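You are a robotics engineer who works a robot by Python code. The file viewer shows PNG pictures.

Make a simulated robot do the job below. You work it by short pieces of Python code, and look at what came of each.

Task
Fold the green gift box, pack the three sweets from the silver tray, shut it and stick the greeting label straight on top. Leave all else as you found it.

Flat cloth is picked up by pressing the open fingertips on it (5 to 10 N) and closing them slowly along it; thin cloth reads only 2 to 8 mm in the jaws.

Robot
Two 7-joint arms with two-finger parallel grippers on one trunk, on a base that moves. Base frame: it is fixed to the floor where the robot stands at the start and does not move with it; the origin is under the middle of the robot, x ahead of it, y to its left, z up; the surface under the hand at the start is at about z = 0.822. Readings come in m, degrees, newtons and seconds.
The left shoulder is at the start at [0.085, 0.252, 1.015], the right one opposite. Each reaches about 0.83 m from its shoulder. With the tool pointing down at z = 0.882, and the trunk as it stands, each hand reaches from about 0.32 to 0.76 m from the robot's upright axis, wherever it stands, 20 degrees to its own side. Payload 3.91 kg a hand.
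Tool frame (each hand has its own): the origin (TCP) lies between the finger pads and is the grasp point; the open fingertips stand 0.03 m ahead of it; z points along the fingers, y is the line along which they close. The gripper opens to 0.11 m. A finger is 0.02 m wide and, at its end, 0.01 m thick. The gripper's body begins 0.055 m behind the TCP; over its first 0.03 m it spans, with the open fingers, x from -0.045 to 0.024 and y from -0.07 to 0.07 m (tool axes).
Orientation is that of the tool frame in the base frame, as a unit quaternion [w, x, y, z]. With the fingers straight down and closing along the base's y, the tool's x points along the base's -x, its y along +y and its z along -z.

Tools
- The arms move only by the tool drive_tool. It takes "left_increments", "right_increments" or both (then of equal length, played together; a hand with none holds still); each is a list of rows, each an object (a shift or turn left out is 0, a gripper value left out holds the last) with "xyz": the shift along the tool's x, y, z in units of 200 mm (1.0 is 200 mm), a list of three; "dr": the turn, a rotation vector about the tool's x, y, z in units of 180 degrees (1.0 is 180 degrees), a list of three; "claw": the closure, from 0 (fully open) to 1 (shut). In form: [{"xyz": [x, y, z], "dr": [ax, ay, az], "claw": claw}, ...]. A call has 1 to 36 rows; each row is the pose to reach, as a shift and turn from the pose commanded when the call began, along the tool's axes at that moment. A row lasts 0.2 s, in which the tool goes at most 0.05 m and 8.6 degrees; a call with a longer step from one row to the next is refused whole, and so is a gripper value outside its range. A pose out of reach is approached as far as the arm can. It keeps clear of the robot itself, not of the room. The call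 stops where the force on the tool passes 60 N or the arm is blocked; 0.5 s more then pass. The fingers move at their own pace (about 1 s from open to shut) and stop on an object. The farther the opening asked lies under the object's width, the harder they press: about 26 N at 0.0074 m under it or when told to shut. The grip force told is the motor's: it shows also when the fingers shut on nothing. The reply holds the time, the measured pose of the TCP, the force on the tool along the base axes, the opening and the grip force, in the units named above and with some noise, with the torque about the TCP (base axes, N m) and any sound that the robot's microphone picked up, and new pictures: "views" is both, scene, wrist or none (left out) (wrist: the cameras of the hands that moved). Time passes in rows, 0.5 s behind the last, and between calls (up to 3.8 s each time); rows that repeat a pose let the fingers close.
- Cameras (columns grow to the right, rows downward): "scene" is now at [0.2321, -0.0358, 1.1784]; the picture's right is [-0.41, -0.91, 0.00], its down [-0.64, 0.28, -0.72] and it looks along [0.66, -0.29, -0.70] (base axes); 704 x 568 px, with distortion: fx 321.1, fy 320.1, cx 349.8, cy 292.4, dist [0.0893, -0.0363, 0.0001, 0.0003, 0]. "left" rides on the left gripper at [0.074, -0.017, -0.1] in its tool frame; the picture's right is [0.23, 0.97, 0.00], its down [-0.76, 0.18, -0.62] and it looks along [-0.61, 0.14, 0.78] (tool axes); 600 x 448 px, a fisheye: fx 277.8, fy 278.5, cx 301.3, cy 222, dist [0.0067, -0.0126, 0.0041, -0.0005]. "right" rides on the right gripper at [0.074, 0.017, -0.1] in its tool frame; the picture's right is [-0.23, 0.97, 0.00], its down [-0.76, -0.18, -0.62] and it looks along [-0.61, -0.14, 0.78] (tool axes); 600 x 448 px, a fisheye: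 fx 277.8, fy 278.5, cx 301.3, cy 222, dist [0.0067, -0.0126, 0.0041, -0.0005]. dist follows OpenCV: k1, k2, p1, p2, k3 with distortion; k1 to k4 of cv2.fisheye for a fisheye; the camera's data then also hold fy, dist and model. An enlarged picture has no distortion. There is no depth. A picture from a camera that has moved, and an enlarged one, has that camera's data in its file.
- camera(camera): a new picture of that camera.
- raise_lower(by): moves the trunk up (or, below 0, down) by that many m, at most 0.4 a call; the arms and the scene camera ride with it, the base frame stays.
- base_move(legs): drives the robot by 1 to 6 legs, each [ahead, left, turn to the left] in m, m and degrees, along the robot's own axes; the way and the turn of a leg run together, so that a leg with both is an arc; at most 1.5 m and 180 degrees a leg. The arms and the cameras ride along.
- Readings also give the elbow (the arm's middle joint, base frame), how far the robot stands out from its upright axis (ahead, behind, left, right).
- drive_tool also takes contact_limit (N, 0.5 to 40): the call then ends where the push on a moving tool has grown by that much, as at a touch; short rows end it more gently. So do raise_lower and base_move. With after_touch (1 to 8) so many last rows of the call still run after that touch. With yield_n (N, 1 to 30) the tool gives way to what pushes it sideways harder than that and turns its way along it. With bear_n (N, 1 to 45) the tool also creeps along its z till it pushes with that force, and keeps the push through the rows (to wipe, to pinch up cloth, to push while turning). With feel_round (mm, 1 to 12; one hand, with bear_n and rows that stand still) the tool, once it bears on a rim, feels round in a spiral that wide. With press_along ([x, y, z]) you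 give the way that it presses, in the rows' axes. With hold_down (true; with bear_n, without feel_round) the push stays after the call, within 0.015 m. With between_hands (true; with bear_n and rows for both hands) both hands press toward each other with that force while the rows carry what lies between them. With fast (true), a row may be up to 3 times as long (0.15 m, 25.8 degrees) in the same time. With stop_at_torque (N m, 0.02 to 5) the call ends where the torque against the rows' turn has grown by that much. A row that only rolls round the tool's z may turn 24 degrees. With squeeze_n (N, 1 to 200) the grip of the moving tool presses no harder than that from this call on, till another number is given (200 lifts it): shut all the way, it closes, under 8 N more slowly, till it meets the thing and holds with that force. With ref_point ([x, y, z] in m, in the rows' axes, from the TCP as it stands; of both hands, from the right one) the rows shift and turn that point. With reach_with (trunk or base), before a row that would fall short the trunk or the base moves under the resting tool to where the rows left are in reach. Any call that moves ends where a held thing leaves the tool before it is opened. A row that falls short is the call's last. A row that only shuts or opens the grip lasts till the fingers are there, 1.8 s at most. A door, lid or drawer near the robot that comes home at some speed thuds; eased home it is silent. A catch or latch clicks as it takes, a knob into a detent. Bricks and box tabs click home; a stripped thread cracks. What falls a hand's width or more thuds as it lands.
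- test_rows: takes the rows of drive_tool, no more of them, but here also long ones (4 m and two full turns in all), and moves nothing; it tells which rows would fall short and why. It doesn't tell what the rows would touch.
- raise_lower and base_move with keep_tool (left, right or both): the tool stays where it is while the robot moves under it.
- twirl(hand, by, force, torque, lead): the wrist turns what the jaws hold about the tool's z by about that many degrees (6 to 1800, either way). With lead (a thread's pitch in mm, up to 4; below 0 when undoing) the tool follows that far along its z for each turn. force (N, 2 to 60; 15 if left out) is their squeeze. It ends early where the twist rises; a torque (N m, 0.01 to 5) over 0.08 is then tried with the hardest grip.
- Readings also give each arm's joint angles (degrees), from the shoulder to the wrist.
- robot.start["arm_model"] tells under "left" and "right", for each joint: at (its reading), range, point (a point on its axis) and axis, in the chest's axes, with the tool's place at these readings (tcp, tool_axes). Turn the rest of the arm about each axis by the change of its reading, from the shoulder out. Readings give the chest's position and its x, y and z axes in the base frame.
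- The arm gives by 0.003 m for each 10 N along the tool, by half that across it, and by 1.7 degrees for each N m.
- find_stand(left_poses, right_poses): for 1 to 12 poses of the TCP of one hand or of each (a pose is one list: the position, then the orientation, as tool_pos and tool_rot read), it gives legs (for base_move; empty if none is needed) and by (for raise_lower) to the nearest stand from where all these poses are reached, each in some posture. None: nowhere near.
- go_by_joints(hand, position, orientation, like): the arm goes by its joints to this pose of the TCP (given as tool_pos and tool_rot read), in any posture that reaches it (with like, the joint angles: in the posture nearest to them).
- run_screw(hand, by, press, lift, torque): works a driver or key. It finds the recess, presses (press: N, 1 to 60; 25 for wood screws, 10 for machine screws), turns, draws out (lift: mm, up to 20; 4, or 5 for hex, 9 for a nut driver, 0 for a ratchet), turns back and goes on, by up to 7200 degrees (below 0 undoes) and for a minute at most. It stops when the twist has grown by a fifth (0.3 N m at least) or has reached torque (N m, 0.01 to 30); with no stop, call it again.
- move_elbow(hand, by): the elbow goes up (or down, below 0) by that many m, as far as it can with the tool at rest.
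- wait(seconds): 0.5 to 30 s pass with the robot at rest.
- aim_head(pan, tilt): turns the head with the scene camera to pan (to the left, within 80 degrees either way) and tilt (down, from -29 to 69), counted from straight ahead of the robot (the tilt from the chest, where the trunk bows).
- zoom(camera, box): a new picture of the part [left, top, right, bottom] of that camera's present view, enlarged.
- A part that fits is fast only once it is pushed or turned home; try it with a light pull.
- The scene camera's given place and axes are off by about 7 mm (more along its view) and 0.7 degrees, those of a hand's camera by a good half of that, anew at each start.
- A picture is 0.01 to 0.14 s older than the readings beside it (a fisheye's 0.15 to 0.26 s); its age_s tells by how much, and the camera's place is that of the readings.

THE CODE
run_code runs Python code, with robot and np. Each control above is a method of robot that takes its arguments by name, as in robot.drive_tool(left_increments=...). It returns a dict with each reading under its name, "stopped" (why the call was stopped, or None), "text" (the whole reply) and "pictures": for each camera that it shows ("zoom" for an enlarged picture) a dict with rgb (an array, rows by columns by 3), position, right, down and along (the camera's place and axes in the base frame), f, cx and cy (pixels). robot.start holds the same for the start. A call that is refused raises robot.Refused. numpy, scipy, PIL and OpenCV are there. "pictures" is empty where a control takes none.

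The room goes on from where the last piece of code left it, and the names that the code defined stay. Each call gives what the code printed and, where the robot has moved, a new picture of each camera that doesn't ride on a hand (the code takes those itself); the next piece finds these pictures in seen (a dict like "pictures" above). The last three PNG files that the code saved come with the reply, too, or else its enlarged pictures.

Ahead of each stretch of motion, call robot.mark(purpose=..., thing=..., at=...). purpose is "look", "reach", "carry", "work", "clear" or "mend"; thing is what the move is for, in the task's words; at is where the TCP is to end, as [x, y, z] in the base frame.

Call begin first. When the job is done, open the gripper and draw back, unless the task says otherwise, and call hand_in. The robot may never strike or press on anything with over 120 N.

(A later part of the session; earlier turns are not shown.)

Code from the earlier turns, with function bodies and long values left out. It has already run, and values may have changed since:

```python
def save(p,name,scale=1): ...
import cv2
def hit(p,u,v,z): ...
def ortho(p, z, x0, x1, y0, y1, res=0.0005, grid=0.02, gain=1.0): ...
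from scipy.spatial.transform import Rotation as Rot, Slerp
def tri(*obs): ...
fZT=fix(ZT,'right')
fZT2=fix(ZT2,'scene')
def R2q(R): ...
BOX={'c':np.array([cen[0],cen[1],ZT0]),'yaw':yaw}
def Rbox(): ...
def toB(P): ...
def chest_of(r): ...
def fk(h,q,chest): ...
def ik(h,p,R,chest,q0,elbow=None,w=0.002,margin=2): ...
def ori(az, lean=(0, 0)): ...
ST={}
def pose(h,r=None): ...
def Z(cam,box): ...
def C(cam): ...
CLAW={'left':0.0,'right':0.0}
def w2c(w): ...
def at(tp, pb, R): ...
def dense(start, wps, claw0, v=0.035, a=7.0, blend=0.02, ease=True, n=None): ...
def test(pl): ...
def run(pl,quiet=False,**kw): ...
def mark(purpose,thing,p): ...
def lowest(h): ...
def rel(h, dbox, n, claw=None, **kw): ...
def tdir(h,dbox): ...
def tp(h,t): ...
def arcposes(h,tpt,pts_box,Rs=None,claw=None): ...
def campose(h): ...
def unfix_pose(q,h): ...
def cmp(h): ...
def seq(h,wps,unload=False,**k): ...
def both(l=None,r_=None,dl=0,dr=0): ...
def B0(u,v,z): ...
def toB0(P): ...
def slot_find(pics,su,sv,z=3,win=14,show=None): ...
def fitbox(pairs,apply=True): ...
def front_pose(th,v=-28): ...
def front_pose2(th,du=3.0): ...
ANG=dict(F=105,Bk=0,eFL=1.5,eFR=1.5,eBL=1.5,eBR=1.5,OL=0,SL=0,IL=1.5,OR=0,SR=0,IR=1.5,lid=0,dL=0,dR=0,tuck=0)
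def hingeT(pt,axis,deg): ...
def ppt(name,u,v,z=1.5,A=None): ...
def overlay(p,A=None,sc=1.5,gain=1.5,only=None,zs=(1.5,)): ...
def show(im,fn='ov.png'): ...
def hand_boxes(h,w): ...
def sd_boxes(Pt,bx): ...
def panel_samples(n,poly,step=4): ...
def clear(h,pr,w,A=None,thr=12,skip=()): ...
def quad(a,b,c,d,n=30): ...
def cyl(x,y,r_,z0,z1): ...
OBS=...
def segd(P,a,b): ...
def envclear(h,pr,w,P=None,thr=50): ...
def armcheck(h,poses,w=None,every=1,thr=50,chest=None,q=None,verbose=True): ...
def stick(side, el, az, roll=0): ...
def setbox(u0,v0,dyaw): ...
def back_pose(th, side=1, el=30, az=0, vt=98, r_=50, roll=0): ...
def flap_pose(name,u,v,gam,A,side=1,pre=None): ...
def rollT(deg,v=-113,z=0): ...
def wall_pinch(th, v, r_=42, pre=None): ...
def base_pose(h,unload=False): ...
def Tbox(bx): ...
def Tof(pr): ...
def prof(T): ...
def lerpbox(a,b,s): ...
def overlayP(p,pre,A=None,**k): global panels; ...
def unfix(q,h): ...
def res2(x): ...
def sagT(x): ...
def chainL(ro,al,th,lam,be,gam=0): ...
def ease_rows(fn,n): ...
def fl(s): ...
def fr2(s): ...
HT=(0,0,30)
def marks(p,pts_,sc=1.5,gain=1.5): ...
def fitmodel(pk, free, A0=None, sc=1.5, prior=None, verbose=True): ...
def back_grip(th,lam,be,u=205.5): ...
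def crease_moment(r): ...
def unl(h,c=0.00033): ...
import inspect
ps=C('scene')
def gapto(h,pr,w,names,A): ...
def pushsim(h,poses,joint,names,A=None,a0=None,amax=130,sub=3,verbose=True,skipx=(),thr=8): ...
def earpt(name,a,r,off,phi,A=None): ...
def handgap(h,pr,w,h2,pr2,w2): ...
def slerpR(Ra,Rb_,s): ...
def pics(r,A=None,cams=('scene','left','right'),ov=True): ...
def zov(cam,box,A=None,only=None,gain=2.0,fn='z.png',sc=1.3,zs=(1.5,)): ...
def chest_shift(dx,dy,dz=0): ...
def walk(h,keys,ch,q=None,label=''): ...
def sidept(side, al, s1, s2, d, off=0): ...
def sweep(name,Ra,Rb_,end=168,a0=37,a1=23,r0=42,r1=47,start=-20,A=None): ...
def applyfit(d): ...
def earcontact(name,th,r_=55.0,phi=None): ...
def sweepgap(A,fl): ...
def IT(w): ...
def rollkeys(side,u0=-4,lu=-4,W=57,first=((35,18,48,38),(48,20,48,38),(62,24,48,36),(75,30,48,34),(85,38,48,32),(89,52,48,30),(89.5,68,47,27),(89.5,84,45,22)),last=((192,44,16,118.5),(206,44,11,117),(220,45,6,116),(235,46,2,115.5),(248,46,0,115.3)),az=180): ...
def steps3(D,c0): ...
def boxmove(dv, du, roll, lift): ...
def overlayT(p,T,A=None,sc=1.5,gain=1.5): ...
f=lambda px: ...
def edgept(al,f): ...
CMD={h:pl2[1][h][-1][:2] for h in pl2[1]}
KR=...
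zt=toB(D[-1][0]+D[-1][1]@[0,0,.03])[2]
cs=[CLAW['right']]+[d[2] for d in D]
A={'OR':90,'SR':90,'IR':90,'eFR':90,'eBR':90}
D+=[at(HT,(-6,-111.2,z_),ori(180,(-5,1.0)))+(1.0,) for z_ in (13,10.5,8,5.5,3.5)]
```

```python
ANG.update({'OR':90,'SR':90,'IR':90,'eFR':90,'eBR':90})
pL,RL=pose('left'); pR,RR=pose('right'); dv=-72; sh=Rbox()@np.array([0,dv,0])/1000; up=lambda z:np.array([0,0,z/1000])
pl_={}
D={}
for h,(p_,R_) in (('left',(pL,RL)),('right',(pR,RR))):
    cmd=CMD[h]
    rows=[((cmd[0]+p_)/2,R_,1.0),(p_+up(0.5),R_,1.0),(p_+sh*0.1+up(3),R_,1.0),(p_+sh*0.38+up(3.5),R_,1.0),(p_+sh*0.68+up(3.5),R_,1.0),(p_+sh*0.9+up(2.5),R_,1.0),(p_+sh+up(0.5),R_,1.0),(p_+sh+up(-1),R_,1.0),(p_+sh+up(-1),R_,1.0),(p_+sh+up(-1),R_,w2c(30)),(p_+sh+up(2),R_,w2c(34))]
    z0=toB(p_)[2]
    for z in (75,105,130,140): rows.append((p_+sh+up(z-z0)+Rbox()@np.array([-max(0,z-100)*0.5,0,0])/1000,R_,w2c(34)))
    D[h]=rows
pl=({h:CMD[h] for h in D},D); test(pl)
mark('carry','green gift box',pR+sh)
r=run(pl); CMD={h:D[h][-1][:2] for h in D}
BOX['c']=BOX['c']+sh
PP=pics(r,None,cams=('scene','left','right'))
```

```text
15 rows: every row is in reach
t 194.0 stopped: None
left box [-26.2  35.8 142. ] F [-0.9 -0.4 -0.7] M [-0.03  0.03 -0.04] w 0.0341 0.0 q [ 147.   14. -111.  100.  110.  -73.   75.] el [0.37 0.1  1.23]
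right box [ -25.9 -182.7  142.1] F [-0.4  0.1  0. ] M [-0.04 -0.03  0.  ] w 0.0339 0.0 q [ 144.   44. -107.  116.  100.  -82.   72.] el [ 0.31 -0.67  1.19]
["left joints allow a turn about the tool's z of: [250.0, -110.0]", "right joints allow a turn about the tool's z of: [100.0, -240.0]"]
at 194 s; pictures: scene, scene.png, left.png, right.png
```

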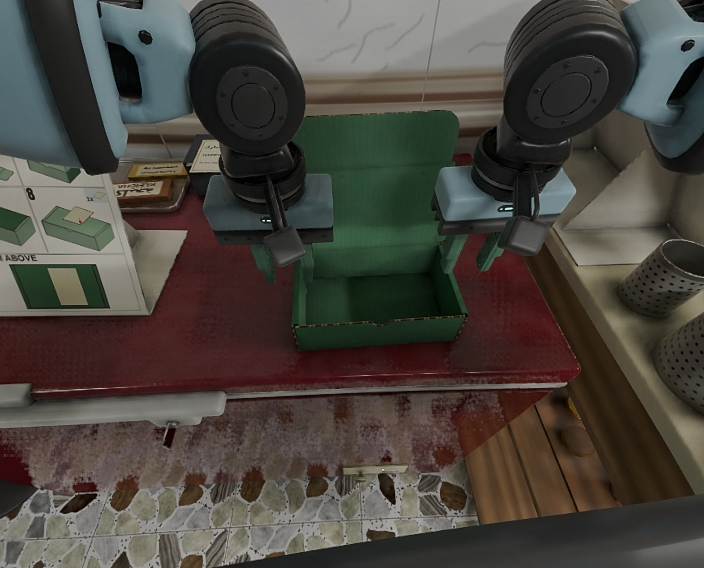

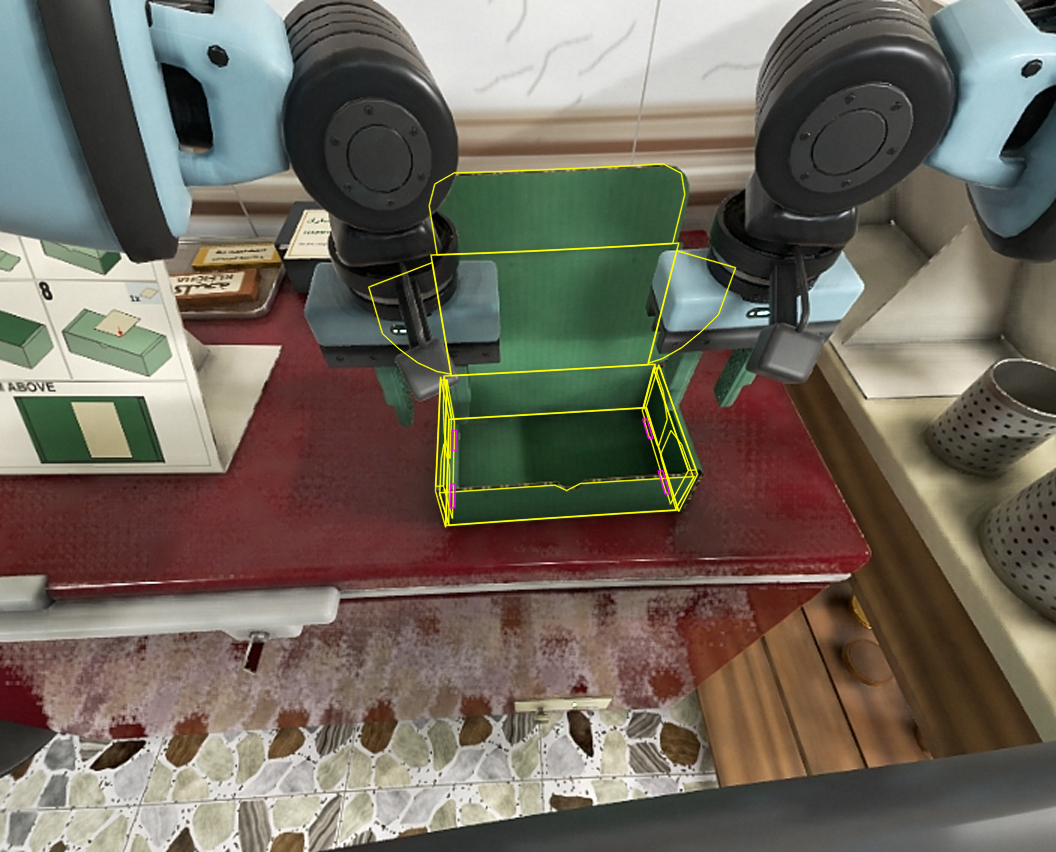

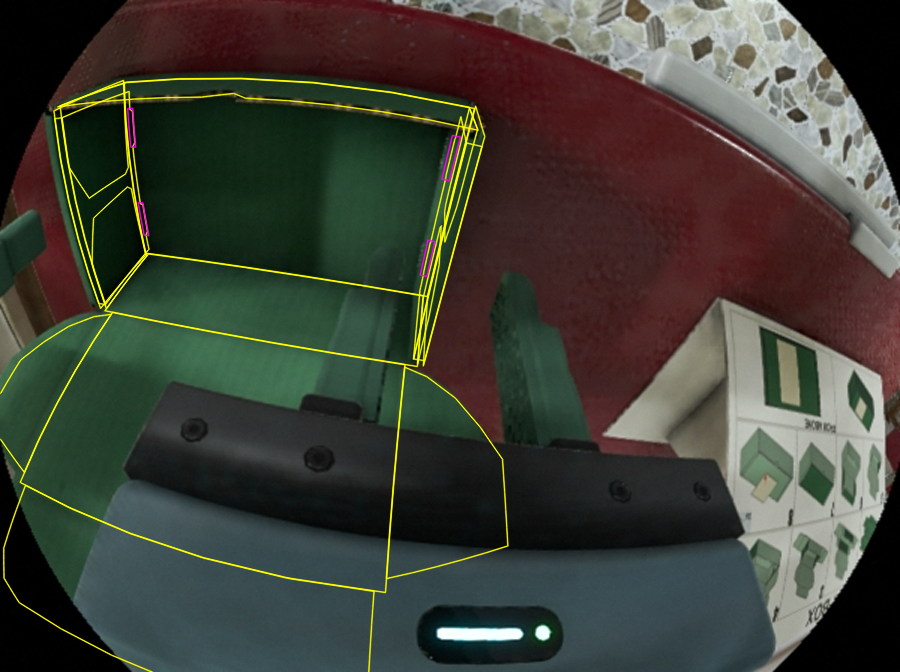

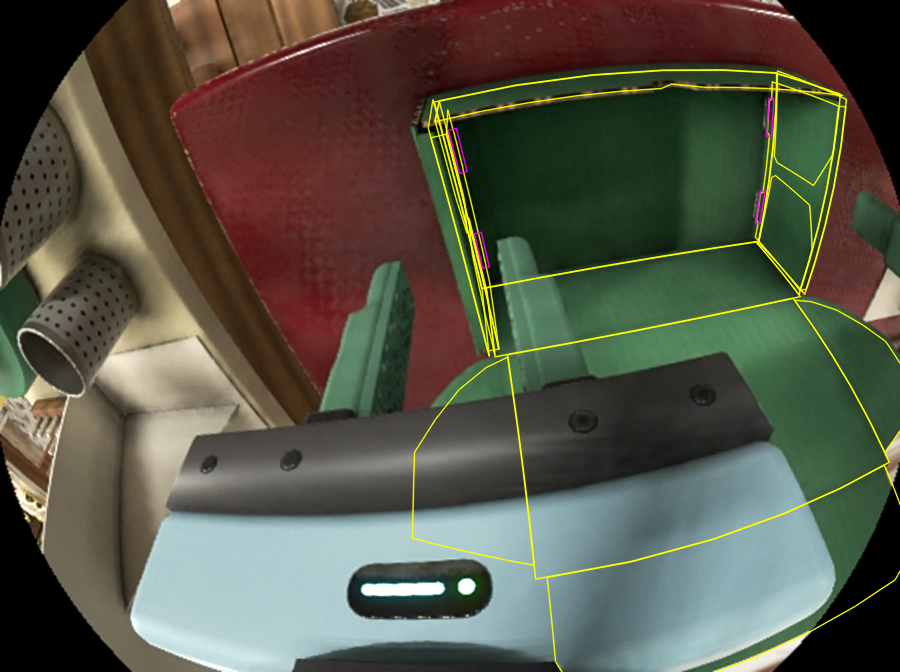

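```python
zs=zov('scene',[280,235,480,360],None,gain=2.5,fn='a.png',sc=1.5,only=['x'])
zl=zov('left',[20,40,340,260],None,gain=3,fn='b.png',sc=1.5,only=['x'])
zt=Z('scene',[95,145,205,225]); show(np.clip(cv2.resize(zt['rgb'],None,fx=1.5,fy=1.5,interpolation=cv2.INTER_CUBIC)*1.5,0,255).astype(np.uint8),'c.png')
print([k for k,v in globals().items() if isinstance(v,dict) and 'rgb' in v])
```

```text
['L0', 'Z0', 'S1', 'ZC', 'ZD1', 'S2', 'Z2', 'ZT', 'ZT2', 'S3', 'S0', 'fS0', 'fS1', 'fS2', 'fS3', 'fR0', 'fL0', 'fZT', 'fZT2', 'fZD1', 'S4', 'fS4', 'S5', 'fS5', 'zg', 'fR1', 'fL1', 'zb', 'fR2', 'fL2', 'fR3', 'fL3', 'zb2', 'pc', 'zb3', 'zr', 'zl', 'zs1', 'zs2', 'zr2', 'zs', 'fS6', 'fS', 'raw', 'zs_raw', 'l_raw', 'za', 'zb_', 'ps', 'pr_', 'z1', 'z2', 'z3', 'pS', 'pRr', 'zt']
at 194 s; pictures: a.png, b.png, c.png
```

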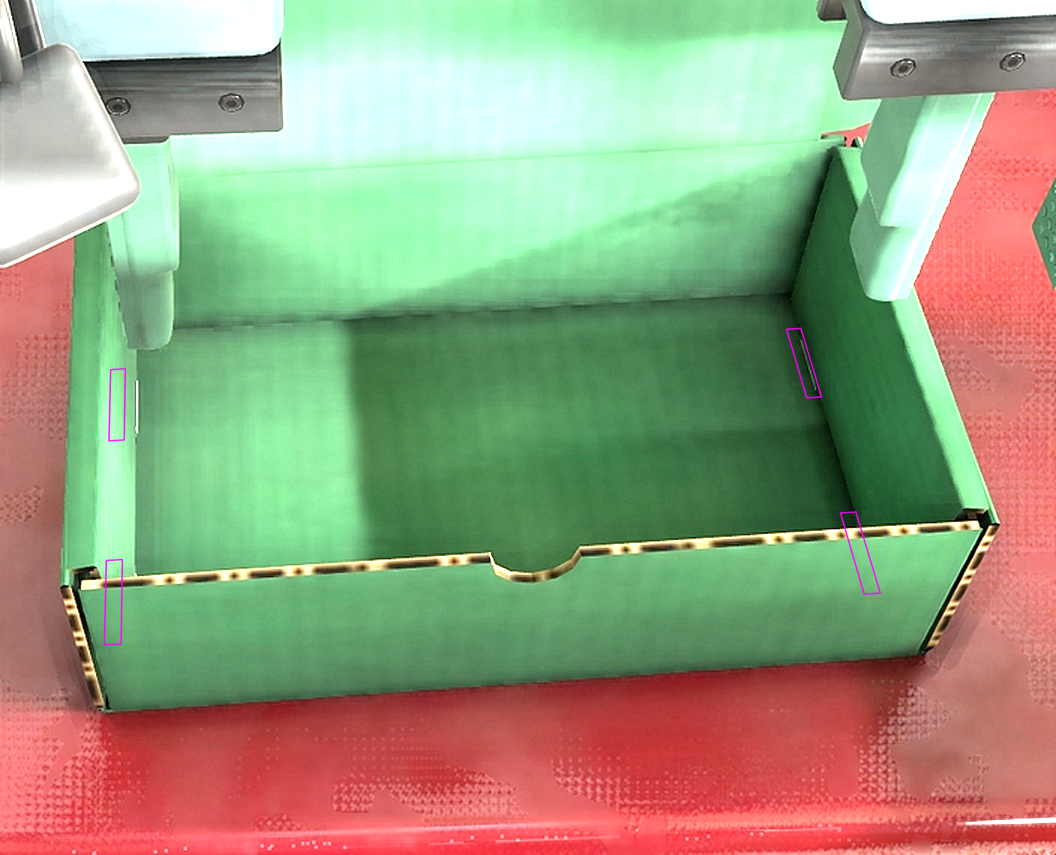

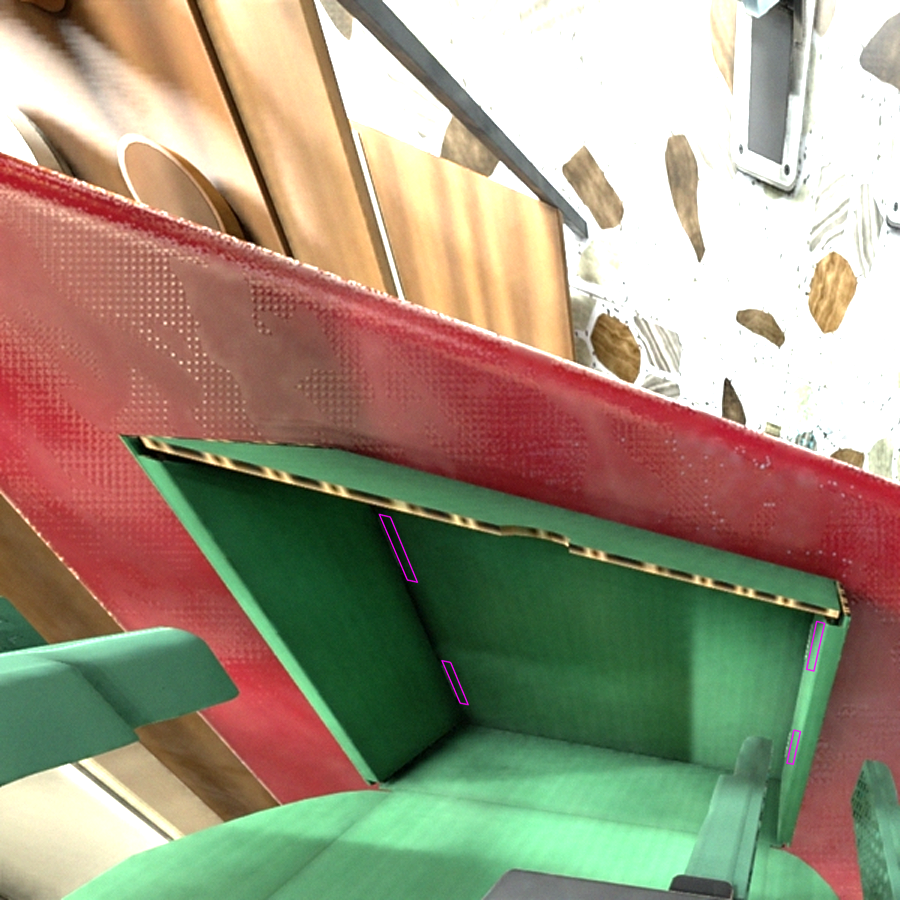

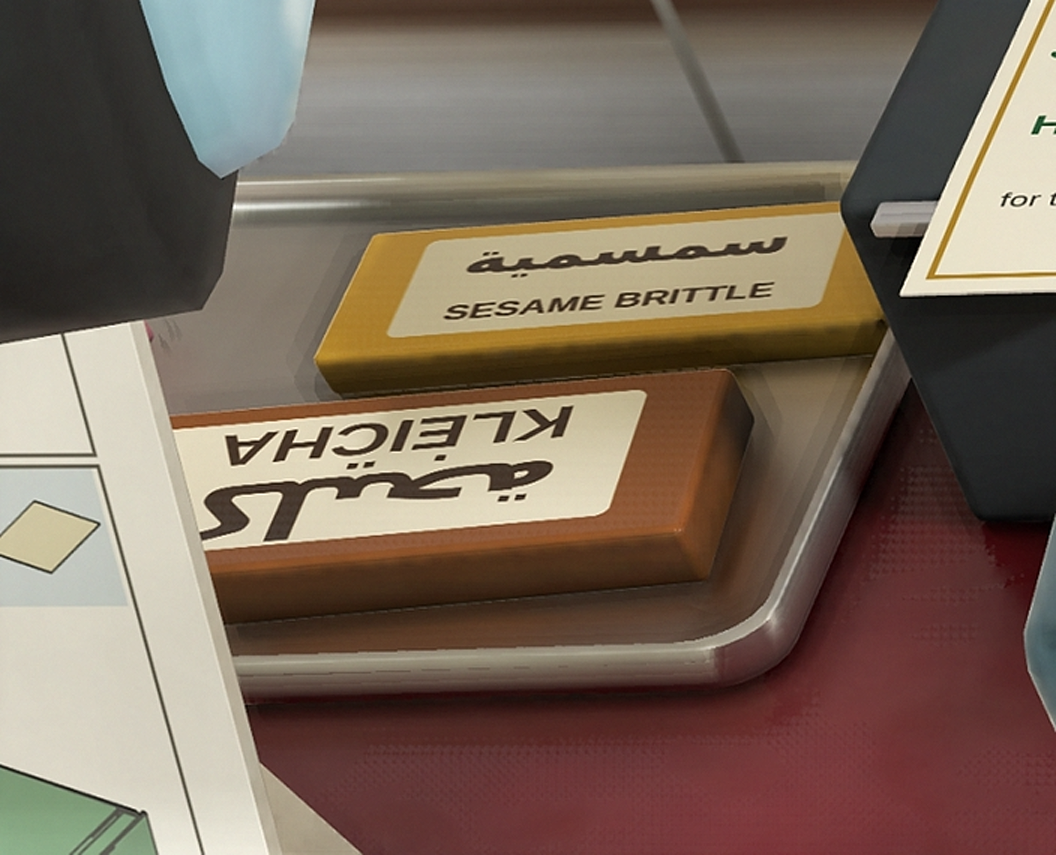

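```python
for n,fn in (('fZT','a.png'),('fZT2','b.png')):
    p_=globals()[n]; print(n,p_['position'],p_['f']); show(np.clip(cv2.resize(p_['rgb'],None,fx=1.5,fy=1.5,interpolation=cv2.INTER_CUBIC)*1.5,0,255).astype(np.uint8),fn)
print(zt['position'])
```

```text
fZT [ 0.35   -0.3281  1.181 ] 262.9
fZT2 [ 0.2312 -0.0493  1.1757] 1549.8
[ 0.2069 -0.2219  1.2417]
at 194 s; pictures: a.png, b.png
```

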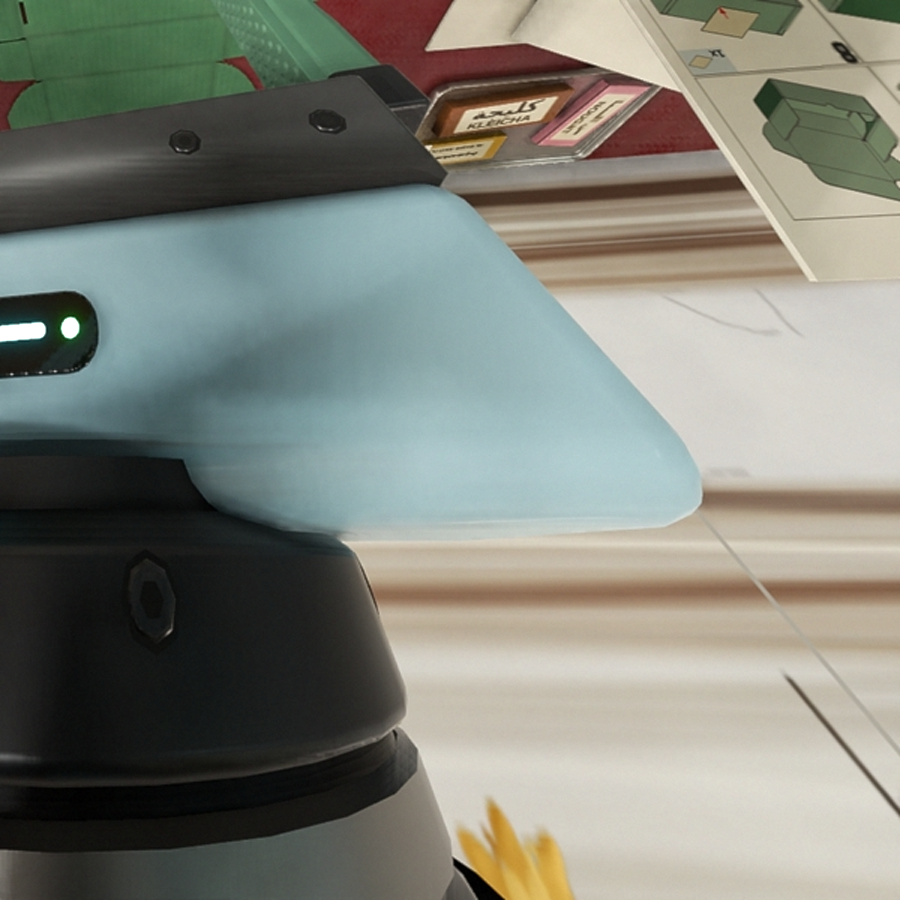

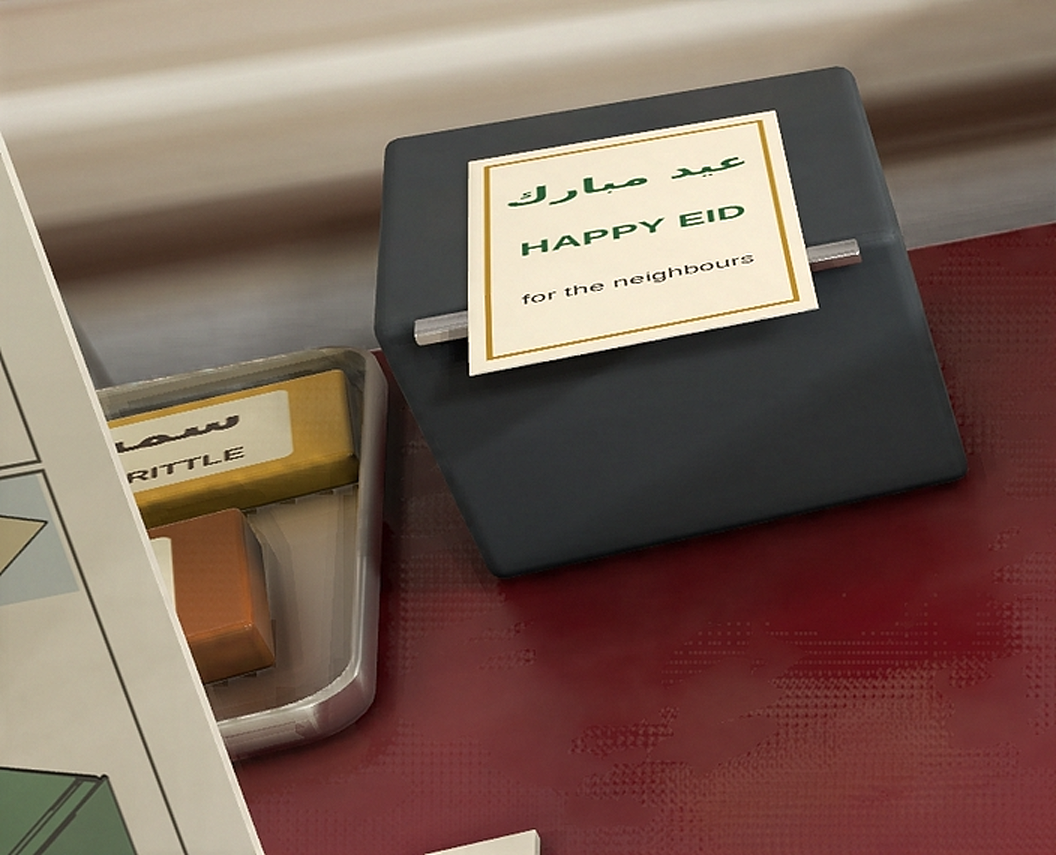

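```python
f=lambda px:(np.array(px)+0.5)/1.5-0.5
def T2(a,pa,b,pb): P,e=tri((a,*f(pa)),(b,*f(pb))); return P.round(4),e
print('K top FR',T2(zt,(681,533),fZT2,(253,622)),'K bot FR',T2(zt,(707,580),fZT2,(275,668)),'K top BR',T2(zt,(733,370),fZT2,(242,508)))
for z in (0.825,0.828): print(z,hit(zt,*f((707,580)),z),hit(zt,*f((754,420)),z),hit(zt,*f((337,395)),z),hit(fZT2,*f((358,487)),z))
imgs=[]
for p_ in (ps,fZT):
    im=ortho(p_,0.846,0.76,0.98,0.0,0.32,res=0.0004,gain=1.5); imgs.append(np.array(im))
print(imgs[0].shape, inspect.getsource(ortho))
show(np.vstack(imgs),'a.png')
```

```text
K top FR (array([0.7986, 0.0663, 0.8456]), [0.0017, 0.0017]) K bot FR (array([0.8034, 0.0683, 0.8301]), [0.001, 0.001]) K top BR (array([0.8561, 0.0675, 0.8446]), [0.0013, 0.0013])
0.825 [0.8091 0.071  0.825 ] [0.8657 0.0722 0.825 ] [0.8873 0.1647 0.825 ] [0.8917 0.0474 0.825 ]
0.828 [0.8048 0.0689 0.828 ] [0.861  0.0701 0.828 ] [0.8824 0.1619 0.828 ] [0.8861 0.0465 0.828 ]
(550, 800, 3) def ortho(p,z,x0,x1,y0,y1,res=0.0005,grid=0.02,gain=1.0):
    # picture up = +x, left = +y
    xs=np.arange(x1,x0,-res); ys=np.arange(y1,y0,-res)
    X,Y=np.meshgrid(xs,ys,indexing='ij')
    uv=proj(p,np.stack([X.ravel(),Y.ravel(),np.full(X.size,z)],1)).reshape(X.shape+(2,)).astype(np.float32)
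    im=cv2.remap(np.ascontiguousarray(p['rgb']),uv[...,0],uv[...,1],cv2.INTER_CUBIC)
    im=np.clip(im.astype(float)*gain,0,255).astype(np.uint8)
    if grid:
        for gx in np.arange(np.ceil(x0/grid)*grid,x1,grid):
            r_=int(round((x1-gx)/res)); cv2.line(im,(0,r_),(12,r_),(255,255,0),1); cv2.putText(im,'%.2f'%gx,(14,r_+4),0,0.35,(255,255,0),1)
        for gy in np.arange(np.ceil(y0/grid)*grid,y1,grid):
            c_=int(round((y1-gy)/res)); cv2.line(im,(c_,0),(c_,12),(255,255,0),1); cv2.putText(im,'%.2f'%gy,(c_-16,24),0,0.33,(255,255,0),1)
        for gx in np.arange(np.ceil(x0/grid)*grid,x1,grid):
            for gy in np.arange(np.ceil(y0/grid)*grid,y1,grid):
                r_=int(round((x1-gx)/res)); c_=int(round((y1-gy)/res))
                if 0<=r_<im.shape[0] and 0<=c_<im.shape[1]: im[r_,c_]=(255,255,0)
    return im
at 194 s; pictures: a.png
```

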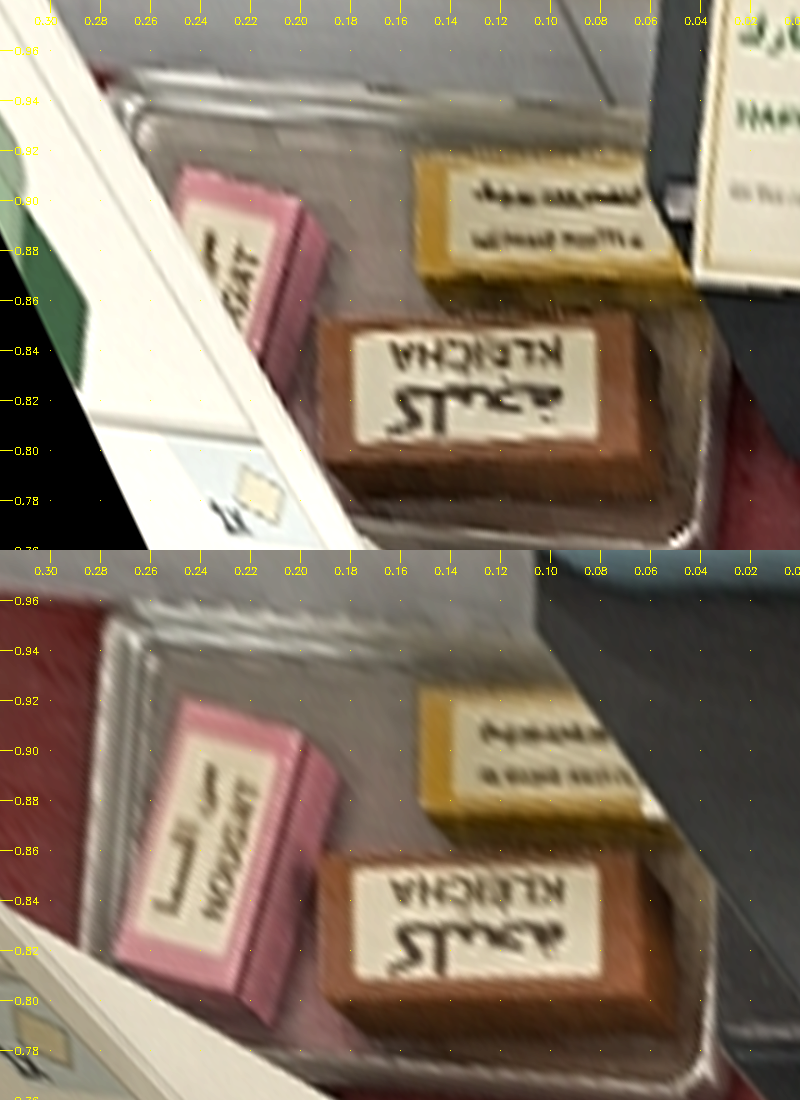

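```python
W=OBS['wall']; print([(y,W[np.argmin(abs(W[:,1]-y))][0].round(3)) for y in (-0.2,0,0.1,0.25)])
Cd=OBS['card']; 
for z in (0.83,0.9,1.0,1.08): m=abs(Cd[:,2]-z)<0.008; print(z,Cd[m].min(0).round(3),Cd[m].max(0).round(3))
P=fk('left',np.array(ST['r']['left_joint angles']),chest_of(ST['r']))[2]; print(np.round(P,3)); 
print('upper',np.linalg.norm(P[3]-P[1]),'fore',np.linalg.norm(P[5]-P[3]),'hand',np.linalg.norm(pose('left')[0]-P[5]))
def Rw(az,lean=(0,0)):  # as ori, in the base frame
    return Rbox().T@ori(az,lean)
def wp(tip,R): return (np.array(tip)-R@np.array([0,0,0.03]),R)
GK=wp((0.827,0.129,0.829),Rw(90)); GS=wp((0.907,0.102,0.829),Rw(90,(-5,0))); GN=wp((0.862,0.237,0.829),Rw(165,(-10,2)))
PB=at(HT,(0,30,8),ori(90))
fmt=lambda g:list(map(float,g[0]))+list(map(float,R2q(g[1])))
for az in (90,270):
    GK=wp((0.827,0.129,0.829),Rw(az)); GS=wp((0.907,0.102,0.829),Rw(az,(-5,0)))
    print(az,'L',robot.find_stand(left_poses=[fmt(g) for g in (GK,GS,GN,PB)])['text'])
    print(az,'R',robot.find_stand(right_poses=[fmt(g) for g in (GK,GS,GN,PB)])['text'])
zw=Z('scene',[0,0,704,568]); 
```

```text
[(-0.2, np.float64(0.954)), (0, np.float64(0.973)), (0.1, np.float64(0.981)), (0.25, np.float64(0.996))]
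0.83 [0.529 0.023 0.822] [0.77  0.472 0.836]
0.9 [0.572 0.041 0.896] [0.63  0.468 0.903]
1.0 [0.63  0.035 0.998] [0.689 0.462 1.005]
1.08 [0.673 0.03  1.072] [0.735 0.458 1.086]
[[ 0.071 -0.022  1.091]
 [ 0.071  0.048  1.091]
 [ 0.158  0.072  1.135]
 [ 0.37   0.101  1.231]
 [ 0.418  0.011  1.215]
 [ 0.462 -0.184  1.154]
 [ 0.465 -0.183  1.099]]
upper 0.3341198036691101 fore 0.3087203844940661 hand 0.19029921350851556
90 L legs: [[0.075, 0.225, 0.0], [0.0, 0.0, -60.0]]
by: 0.0
90 R legs: [[0.075, 0.375, 0.0], [0.0, 0.0, 60.0]]
by: 0.0
270 L legs: [[0.075, 0.225, 0.0], [0.0, 0.0, -60.0]]
by: 0.0
270 R legs: [[0.075, 0.375, 0.0], [0.0, 0.0, 60.0]]
by: 0.0
at 194 s; pictures: scene, 456_zoom.png
```

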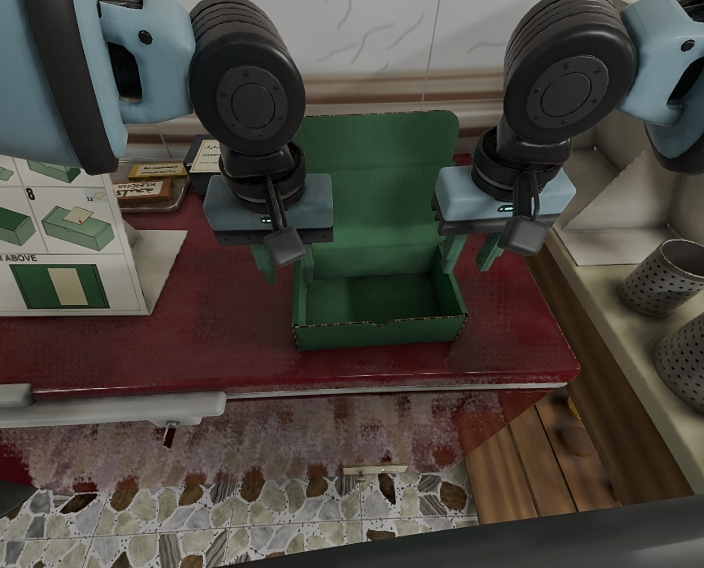

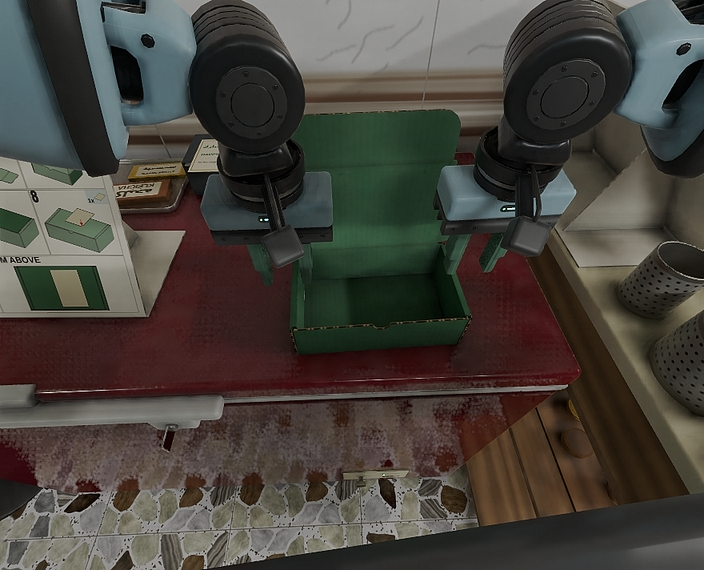

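```python
def chest_at(x,y,hd,by):
    # by: from the present trunk height; bow estimated from the two heights seen so far
    tilt=np.radians(30.7-by*54); Rz=Rot.from_euler('z',hd,degrees=True).as_matrix()
    return np.array([x,y,0])+Rz@np.array([0.056-by*0.15,0,1.097+by*0.9]), Rz@Rot.from_euler('y',tilt).as_matrix()
from scipy.spatial import cKDTree
CT=cKDTree(OBS['card'])
def armclear(S,g,side,sw):
    Wc=g[0]-g[1][:,2]*0.19; d=Wc-S; L=np.linalg.norm(d); a,b=0.334,0.309
    if L>a+b-0.006: return None
    e=d/L; t=(a*a-b*b+L*L)/(2*L); h=np.sqrt(max(a*a-t*t,0)); lat=np.cross([0,0,1.],e); lat/=np.linalg.norm(lat); upv=np.cross(e,lat)
    E=S+e*t+h*(np.cos(sw)*lat*side+np.sin(sw)*upv)
    s=np.linspace(0,1,20)[:,None]
    return min(CT.query(E+(Wc-E)*0.72*s)[0].min()-0.06,CT.query(E)[0]-0.075,CT.query(S+(E-S)*s)[0].min()-0.065,CT.query(E+(Wc-E)*(0.72+0.28*s))[0].min()-0.05),L,E
GK=wp((0.827,0.129,0.829),Rw(90)); GS=wp((0.907,0.102,0.829),Rw(90,(-6,-8))); GN=wp((0.862,0.237,0.829),Rw(165,(-4,0)))
res=[]
for hand,side in (('left',1),('right',-1)):
  for hd in (50,65,80):
    for y in np.arange(-0.25,0.35,0.05):
      for by in (0,0.08,0.15):
        c,Rc=chest_at(0.075,y,-side*hd,by); S=c+Rc@np.array([0.018,0.252*side,0.003])
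        out=[]
        for g in (GK,GS,GN):
            v=[armclear(S,g,side,np.radians(sw)) for sw in (30,60,80)]
            out.append([-99]*3 if v[0] is None else [round(k[0]*1000) for k in v])
        out=np.array(out); res.append((out.min(0).max(),hand,hd,round(y,2),by,S.round(2),out.tolist()))
res.sort(key=lambda t:-t[0])
for t in res[:14]: print(t)
for t in [t for t in res if t[1]=='right'][:5]: print(t)
```

```text
(np.int64(29), 'right', 80, np.float64(0.15), 0.15, array([0.33, 0.16, 1.23]), [[1, 25, 30], [7, 35, 44], [9, 27, 29]])
(np.int64(27), 'right', 80, np.float64(0.1), 0.15, array([0.33, 0.11, 1.23]), [[8, 29, 32], [16, 41, 49], [11, 27, 27]])
(np.int64(27), 'right', 80, np.float64(0.2), 0.15, array([0.33, 0.21, 1.23]), [[-6, 21, 27], [-1, 27, 36], [4, 26, 29]])
(np.int64(26), 'left', 80, np.float64(0.2), 0.15, array([0.33, 0.19, 1.23]), [[-3, 22, 28], [8, 33, 40], [-13, 15, 26]])
(np.int64(26), 'left', 80, np.float64(0.25), 0.15, array([0.33, 0.24, 1.23]), [[-1, 22, 26], [3, 25, 30], [-10, 18, 26]])
(np.int64(26), 'right', 65, np.float64(0.2), 0.15, array([0.33, 0.14, 1.23]), [[1, 24, 28], [5, 33, 41], [6, 24, 26]])
(np.int64(26), 'right', 65, np.float64(0.25), 0.15, array([0.33, 0.19, 1.23]), [[-5, 20, 26], [-2, 25, 33], [3, 23, 26]])
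(np.int64(25), 'right', 80, np.float64(0.05), 0.15, array([0.33, 0.06, 1.23]), [[13, 31, 32], [26, 45, 51], [11, 25, 24]])
(np.int64(24), 'left', 80, np.float64(0.15), 0.15, array([0.33, 0.14, 1.23]), [[-6, 21, 29], [8, 37, 45], [-16, 12, 24]])
(np.int64(23), 'left', 65, np.float64(0.15), 0.15, array([0.33, 0.21, 1.23]), [[-5, 19, 25], [2, 25, 31], [-14, 14, 23]])
(np.int64(23), 'right', 65, np.float64(0.15), 0.15, array([0.33, 0.09, 1.23]), [[7, 27, 30], [15, 38, 45], [8, 23, 23]])
(np.int64(23), 'right', 80, np.float64(0.15), 0.08, array([0.33, 0.17, 1.16]), [[-10, 17, 23], [-6, 26, 36], [-1, 21, 23]])
(np.int64(23), 'right', 80, np.float64(0.25), 0.15, array([0.33, 0.26, 1.23]), [[-12, 15, 23], [-9, 15, 24], [-1, 23, 28]])
(np.int64(22), 'left', 65, np.float64(0.1), 0.15, array([0.33, 0.16, 1.23]), [[-7, 19, 26], [5, 31, 39], [-17, 11, 22]])
(np.int64(29), 'right', 80, np.float64(0.15), 0.15, array([0.33, 0.16, 1.23]), [[1, 25, 30], [7, 35, 44], [9, 27, 29]])
(np.int64(27), 'right', 80, np.float64(0.1), 0.15, array([0.33, 0.11, 1.23]), [[8, 29, 32], [16, 41, 49], [11, 27, 27]])
(np.int64(27), 'right', 80, np.float64(0.2), 0.15, array([0.33, 0.21, 1.23]), [[-6, 21, 27], [-1, 27, 36], [4, 26, 29]])
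(np.int64(26), 'right', 65, np.float64(0.2), 0.15, array([0.33, 0.14, 1.23]), [[1, 24, 28], [5, 33, 41], [6, 24, 26]])
(np.int64(26), 'right', 65, np.float64(0.25), 0.15, array([0.33, 0.19, 1.23]), [[-5, 20, 26], [-2, 25, 33], [3, 23, 26]])
at 194 s; pictures: none, as the robot has not moved
```

```python
def qclear(P,g):
    E=P[3]; Wc=g[0]-g[1][:,2]*0.19; S=P[1]; s=np.linspace(0,1,20)[:,None]
    return min(CT.query(E+(Wc-E)*0.72*s)[0].min()-0.06,CT.query(E)[0]-0.075,CT.query(S+(E-S)*s)[0].min()-0.065,CT.query(E+(Wc-E)*(0.72+0.28*s))[0].min()-0.05)
def iksw(hand,g,ch,sw,q0):
    side=1 if hand=='left' else -1
    S=ch[0]+ch[1]@np.array([0.018,0.252*side,0.003]); a=armclear(S,g,side,np.radians(sw))
    if a is None: return None
    q,e,er,P=ik(hand,g[0],g[1],ch,np.array(q0,float),elbow=a[2],w=0.0003)
    return q,e,er,P
for hand,side,cands in (('left',1,((0.075,0.2,-80),(0.075,0.1,-65),(0.075,-0.05,-65),(0.10,0.1,-85))),('right',-1,((0.075,0.05,80),(0.075,0.15,65),(0.075,0.0,60),(0.10,0.0,85)))):
  for x,y,hd in cands:
    ch=chest_at(x,y,hd,0.15); print(hand,x,y,hd)
    for nm,g in (('K',wp((0.827,0.129,0.829),Rw(90,(0,-20)))),('S',wp((0.907,0.102,0.829),Rw(90,(-5,-15)))),('N',wp((0.862,0.237,0.829),Rw(165,(5,-6))))):
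        o=[]
        for sw in (30,60,85):
            k=iksw(hand,g,ch,sw,[120,70,-100,50,90,-60,30])
            o.append('--' if k is None else '%d e%.0f %s'%(qclear(k[3],g)*1000,k[1]*1000,k[0].round(0).astype(int).tolist()))
        print('   ',nm,' | '.join(o))
```

```text
left 0.075 0.2 -80
    K 0 e0 [105, 94, -120, 74, 91, -72, -29] | 3 e0 [73, 93, -91, 74, 94, -70, -29] | 5 e0 [44, 94, -64, 74, 96, -68, -29]
    S 10 e0 [90, 84, -108, 51, 100, -65, -42] | 17 e0 [114, 82, -140, 51, 108, -61, -44] | 19 e0 [118, 81, -145, 51, 110, -60, -44]
    N 2 e0 [110, 106, -127, 63, 108, -63, 16] | 20 e0 [78, 102, -111, 63, 125, -55, 11] | 29 e0 [44, 101, -89, 63, 141, -50, 5]
left 0.075 0.1 -65
    K -7 e0 [106, 84, -119, 74, 87, -73, -32] | 0 e0 [127, 81, -145, 74, 93, -69, -32] | 0 e0 [127, 81, -145, 74, 93, -69, -32]
    S 2 e0 [98, 74, -111, 51, 94, -67, -45] | 13 e0 [111, 71, -134, 51, 105, -62, -46] | 17 e0 [115, 70, -141, 51, 109, -60, -46]
    N -1 e0 [110, 93, -128, 59, 109, -64, 11] | 1 e0 [86, 93, -106, 59, 112, -62, 10] | 2 e0 [74, 92, -94, 59, 113, -62, 10]
left 0.075 -0.05 -65
    K -13 e0 [108, 101, -123, 77, 84, -68, -44] | 4 e0 [52, 99, -80, 77, 95, -58, -44] | 10 e0 [29, 100, -62, 77, 101, -53, -45]
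    S 10 e0 [97, 89, -117, 56, 98, -59, -56] | 10 e0 [105, 89, -125, 56, 99, -58, -56] | 11 e0 [114, 89, -134, 56, 99, -58, -56]
    N -3 e0 [112, 97, -145, 43, 130, -61, -16] | -1 e0 [108, 96, -143, 43, 133, -60, -17] | 3 e0 [84, 94, -128, 43, 142, -58, -19]
left 0.1 0.1 -85
    K 0 e0 [108, 117, -123, 86, 82, -69, -32] | 28 e0 [69, 110, -107, 86, 101, -51, -33] | 38 e0 [31, 108, -85, 86, 119, -39, -39]
    S 18 e0 [114, 110, -128, 68, 88, -63, -42] | 46 e0 [76, 103, -110, 68, 108, -50, -45] | 57 e0 [39, 102, -87, 68, 124, -42, -50]
    N 10 e0 [105, 123, -130, 65, 113, -58, 4] | 26 e0 [93, 117, -133, 65, 129, -51, -2] | 39 e0 [76, 111, -133, 65, 151, -44, -12]
right 0.075 0.05 80
    K 18 e0 [110, 112, -124, 80, 120, -42, 120] | 26 e0 [68, 106, -104, 80, 154, -31, 100] | 27 e0 [59, 106, -98, 80, 162, -30, 95]
    S 35 e0 [106, 102, -128, 60, 134, -43, 107] | 40 e0 [81, 99, -114, 60, 149, -40, 100] | 43 e0 [54, 98, -95, 60, 162, -38, 93]
    N 16 e0 [93, 85, -109, 54, 123, -59, 53] | 21 e0 [118, 83, -140, 54, 130, -56, 51] | 22 e0 [121, 82, -145, 54, 132, -55, 50]
right 0.075 0.15 65
    K 8 e0 [107, 100, -122, 77, 123, -44, 114] | 15 e0 [52, 98, -79, 77, 142, -37, 104] | 19 e0 [24, 100, -58, 77, 154, -34, 96]
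    S 22 e0 [99, 90, -120, 56, 134, -46, 102] | 22 e0 [101, 90, -121, 56, 134, -46, 102] | 22 e0 [102, 90, -123, 56, 134, -46, 102]
    N 7 e0 [99, 75, -111, 55, 117, -61, 51] | 15 e0 [110, 73, -129, 55, 125, -58, 49] | 17 e0 [114, 72, -134, 55, 128, -57, 48]
right 0.075 0.0 60
    K 33 e0 [103, 74, -114, 70, 117, -43, 132] | 32 e0 [115, 72, -132, 70, 125, -39, 129] | 32 e0 [119, 71, -137, 70, 129, -38, 127]
    S 41 e0 [96, 67, -106, 47, 119, -51, 121] | 41 e0 [99, 66, -112, 47, 123, -49, 120] | 40 e0 [112, 62, -141, 47, 145, -44, 112]
    N -- | -- | --
right 0.1 0.0 85
    K 33 e0 [108, 117, -123, 86, 115, -39, 129] | 39 e0 [68, 109, -105, 86, 153, -25, 105] | 40 e0 [60, 109, -101, 86, 162, -24, 99]
    S 54 e0 [112, 110, -127, 68, 119, -43, 120] | 61 e0 [76, 104, -111, 68, 148, -34, 105] | 63 e0 [58, 103, -100, 68, 162, -32, 97]
    N 32 e0 [100, 89, -116, 60, 121, -56, 60] | 32 e0 [111, 89, -128, 60, 121, -56, 59] | 33 e0 [127, 88, -145, 60, 123, -55, 59]
at 194 s; pictures: none, as the robot has not moved
```

```python
print({k:v for k,v in robot.start.items() if k in ('stands out','robot x, y, heading','chest position','left_elbow','right_elbow','trunk travel left (down, up)')})
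a=Z('left',[150,0,600,110]); b=Z('right',[0,0,450,110])
for p_,fn in ((a,'a.png'),(b,'b.png')): show(np.clip(cv2.resize(p_['rgb'],None,fx=1.5,fy=1.5,interpolation=cv2.INTER_CUBIC)*1.3,0,255).astype(np.uint8),fn)
print(a['position'],b['position'])
```

```text
{'left_elbow': [0.3671, 0.3713, 1.1404], 'right_elbow': [0.1577, -0.4972, 1.2318], 'trunk travel left (down, up)': [-0.275, 0.239], 'robot x, y, heading': [0.0022, -0.0019, -0.1], 'stands out': [0.491, 0.319, 0.445, 0.579], 'chest position': [0.0677, 0.0, 1.027]}
[ 0.3892 -0.195   1.058 ] [ 0.3801 -0.379   1.0617]
at 194 s; pictures: a.png, b.png
```

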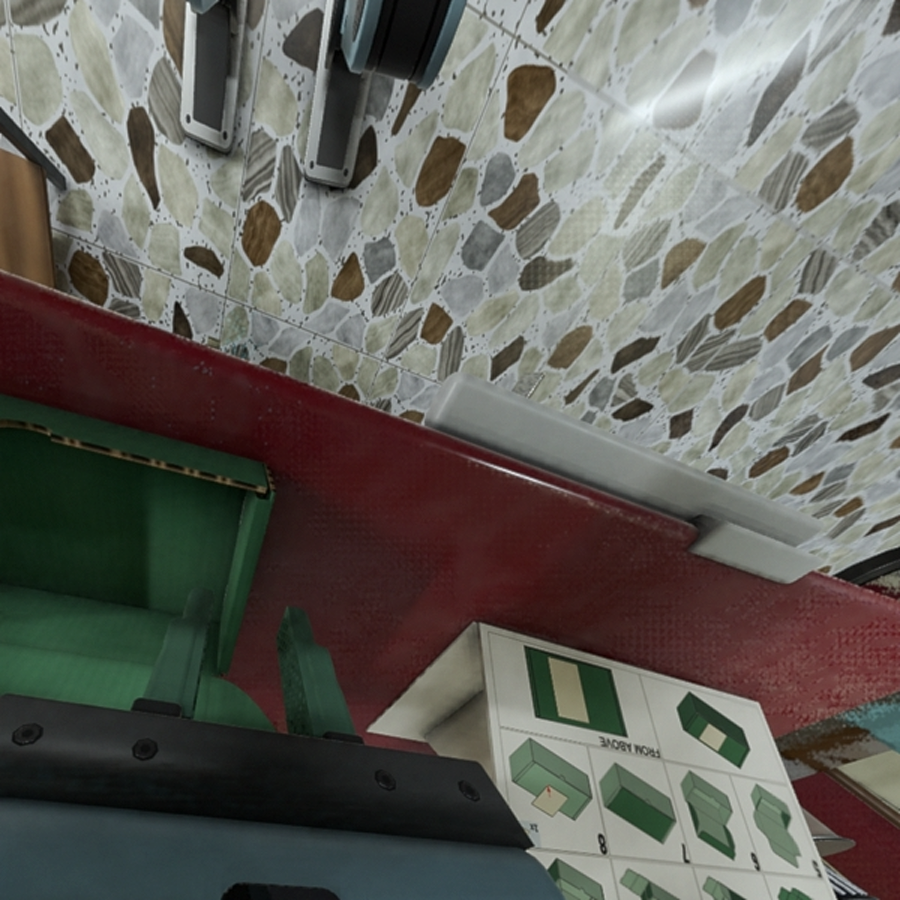

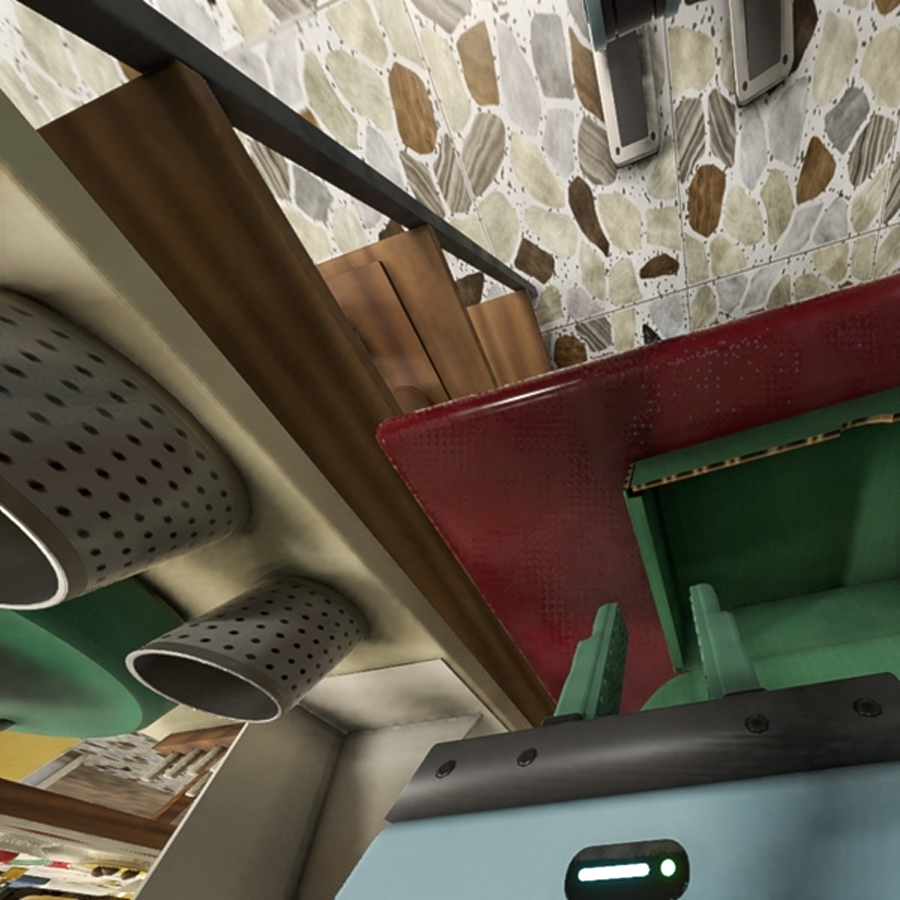

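```python
import inspect, time
names=[n for n,v in globals().items() if callable(v) and not n.startswith('_') and getattr(v,'__module__',None) in (None,'__main__','builtins',__name__)]
p=C('scene'); save(p,'s.png',1.5)
print(OBS.keys() if isinstance(OBS,dict) else type(OBS))
print(CT.shape if hasattr(CT,'shape') else CT)
```

```text
dict_keys(['card', 'card2', 'table2', 'cups', 'disp', 'wall'])
<scipy.spatial._ckdtree.cKDTree object at 0x7fe340b18e40>
at 194 s; pictures: s.png
```

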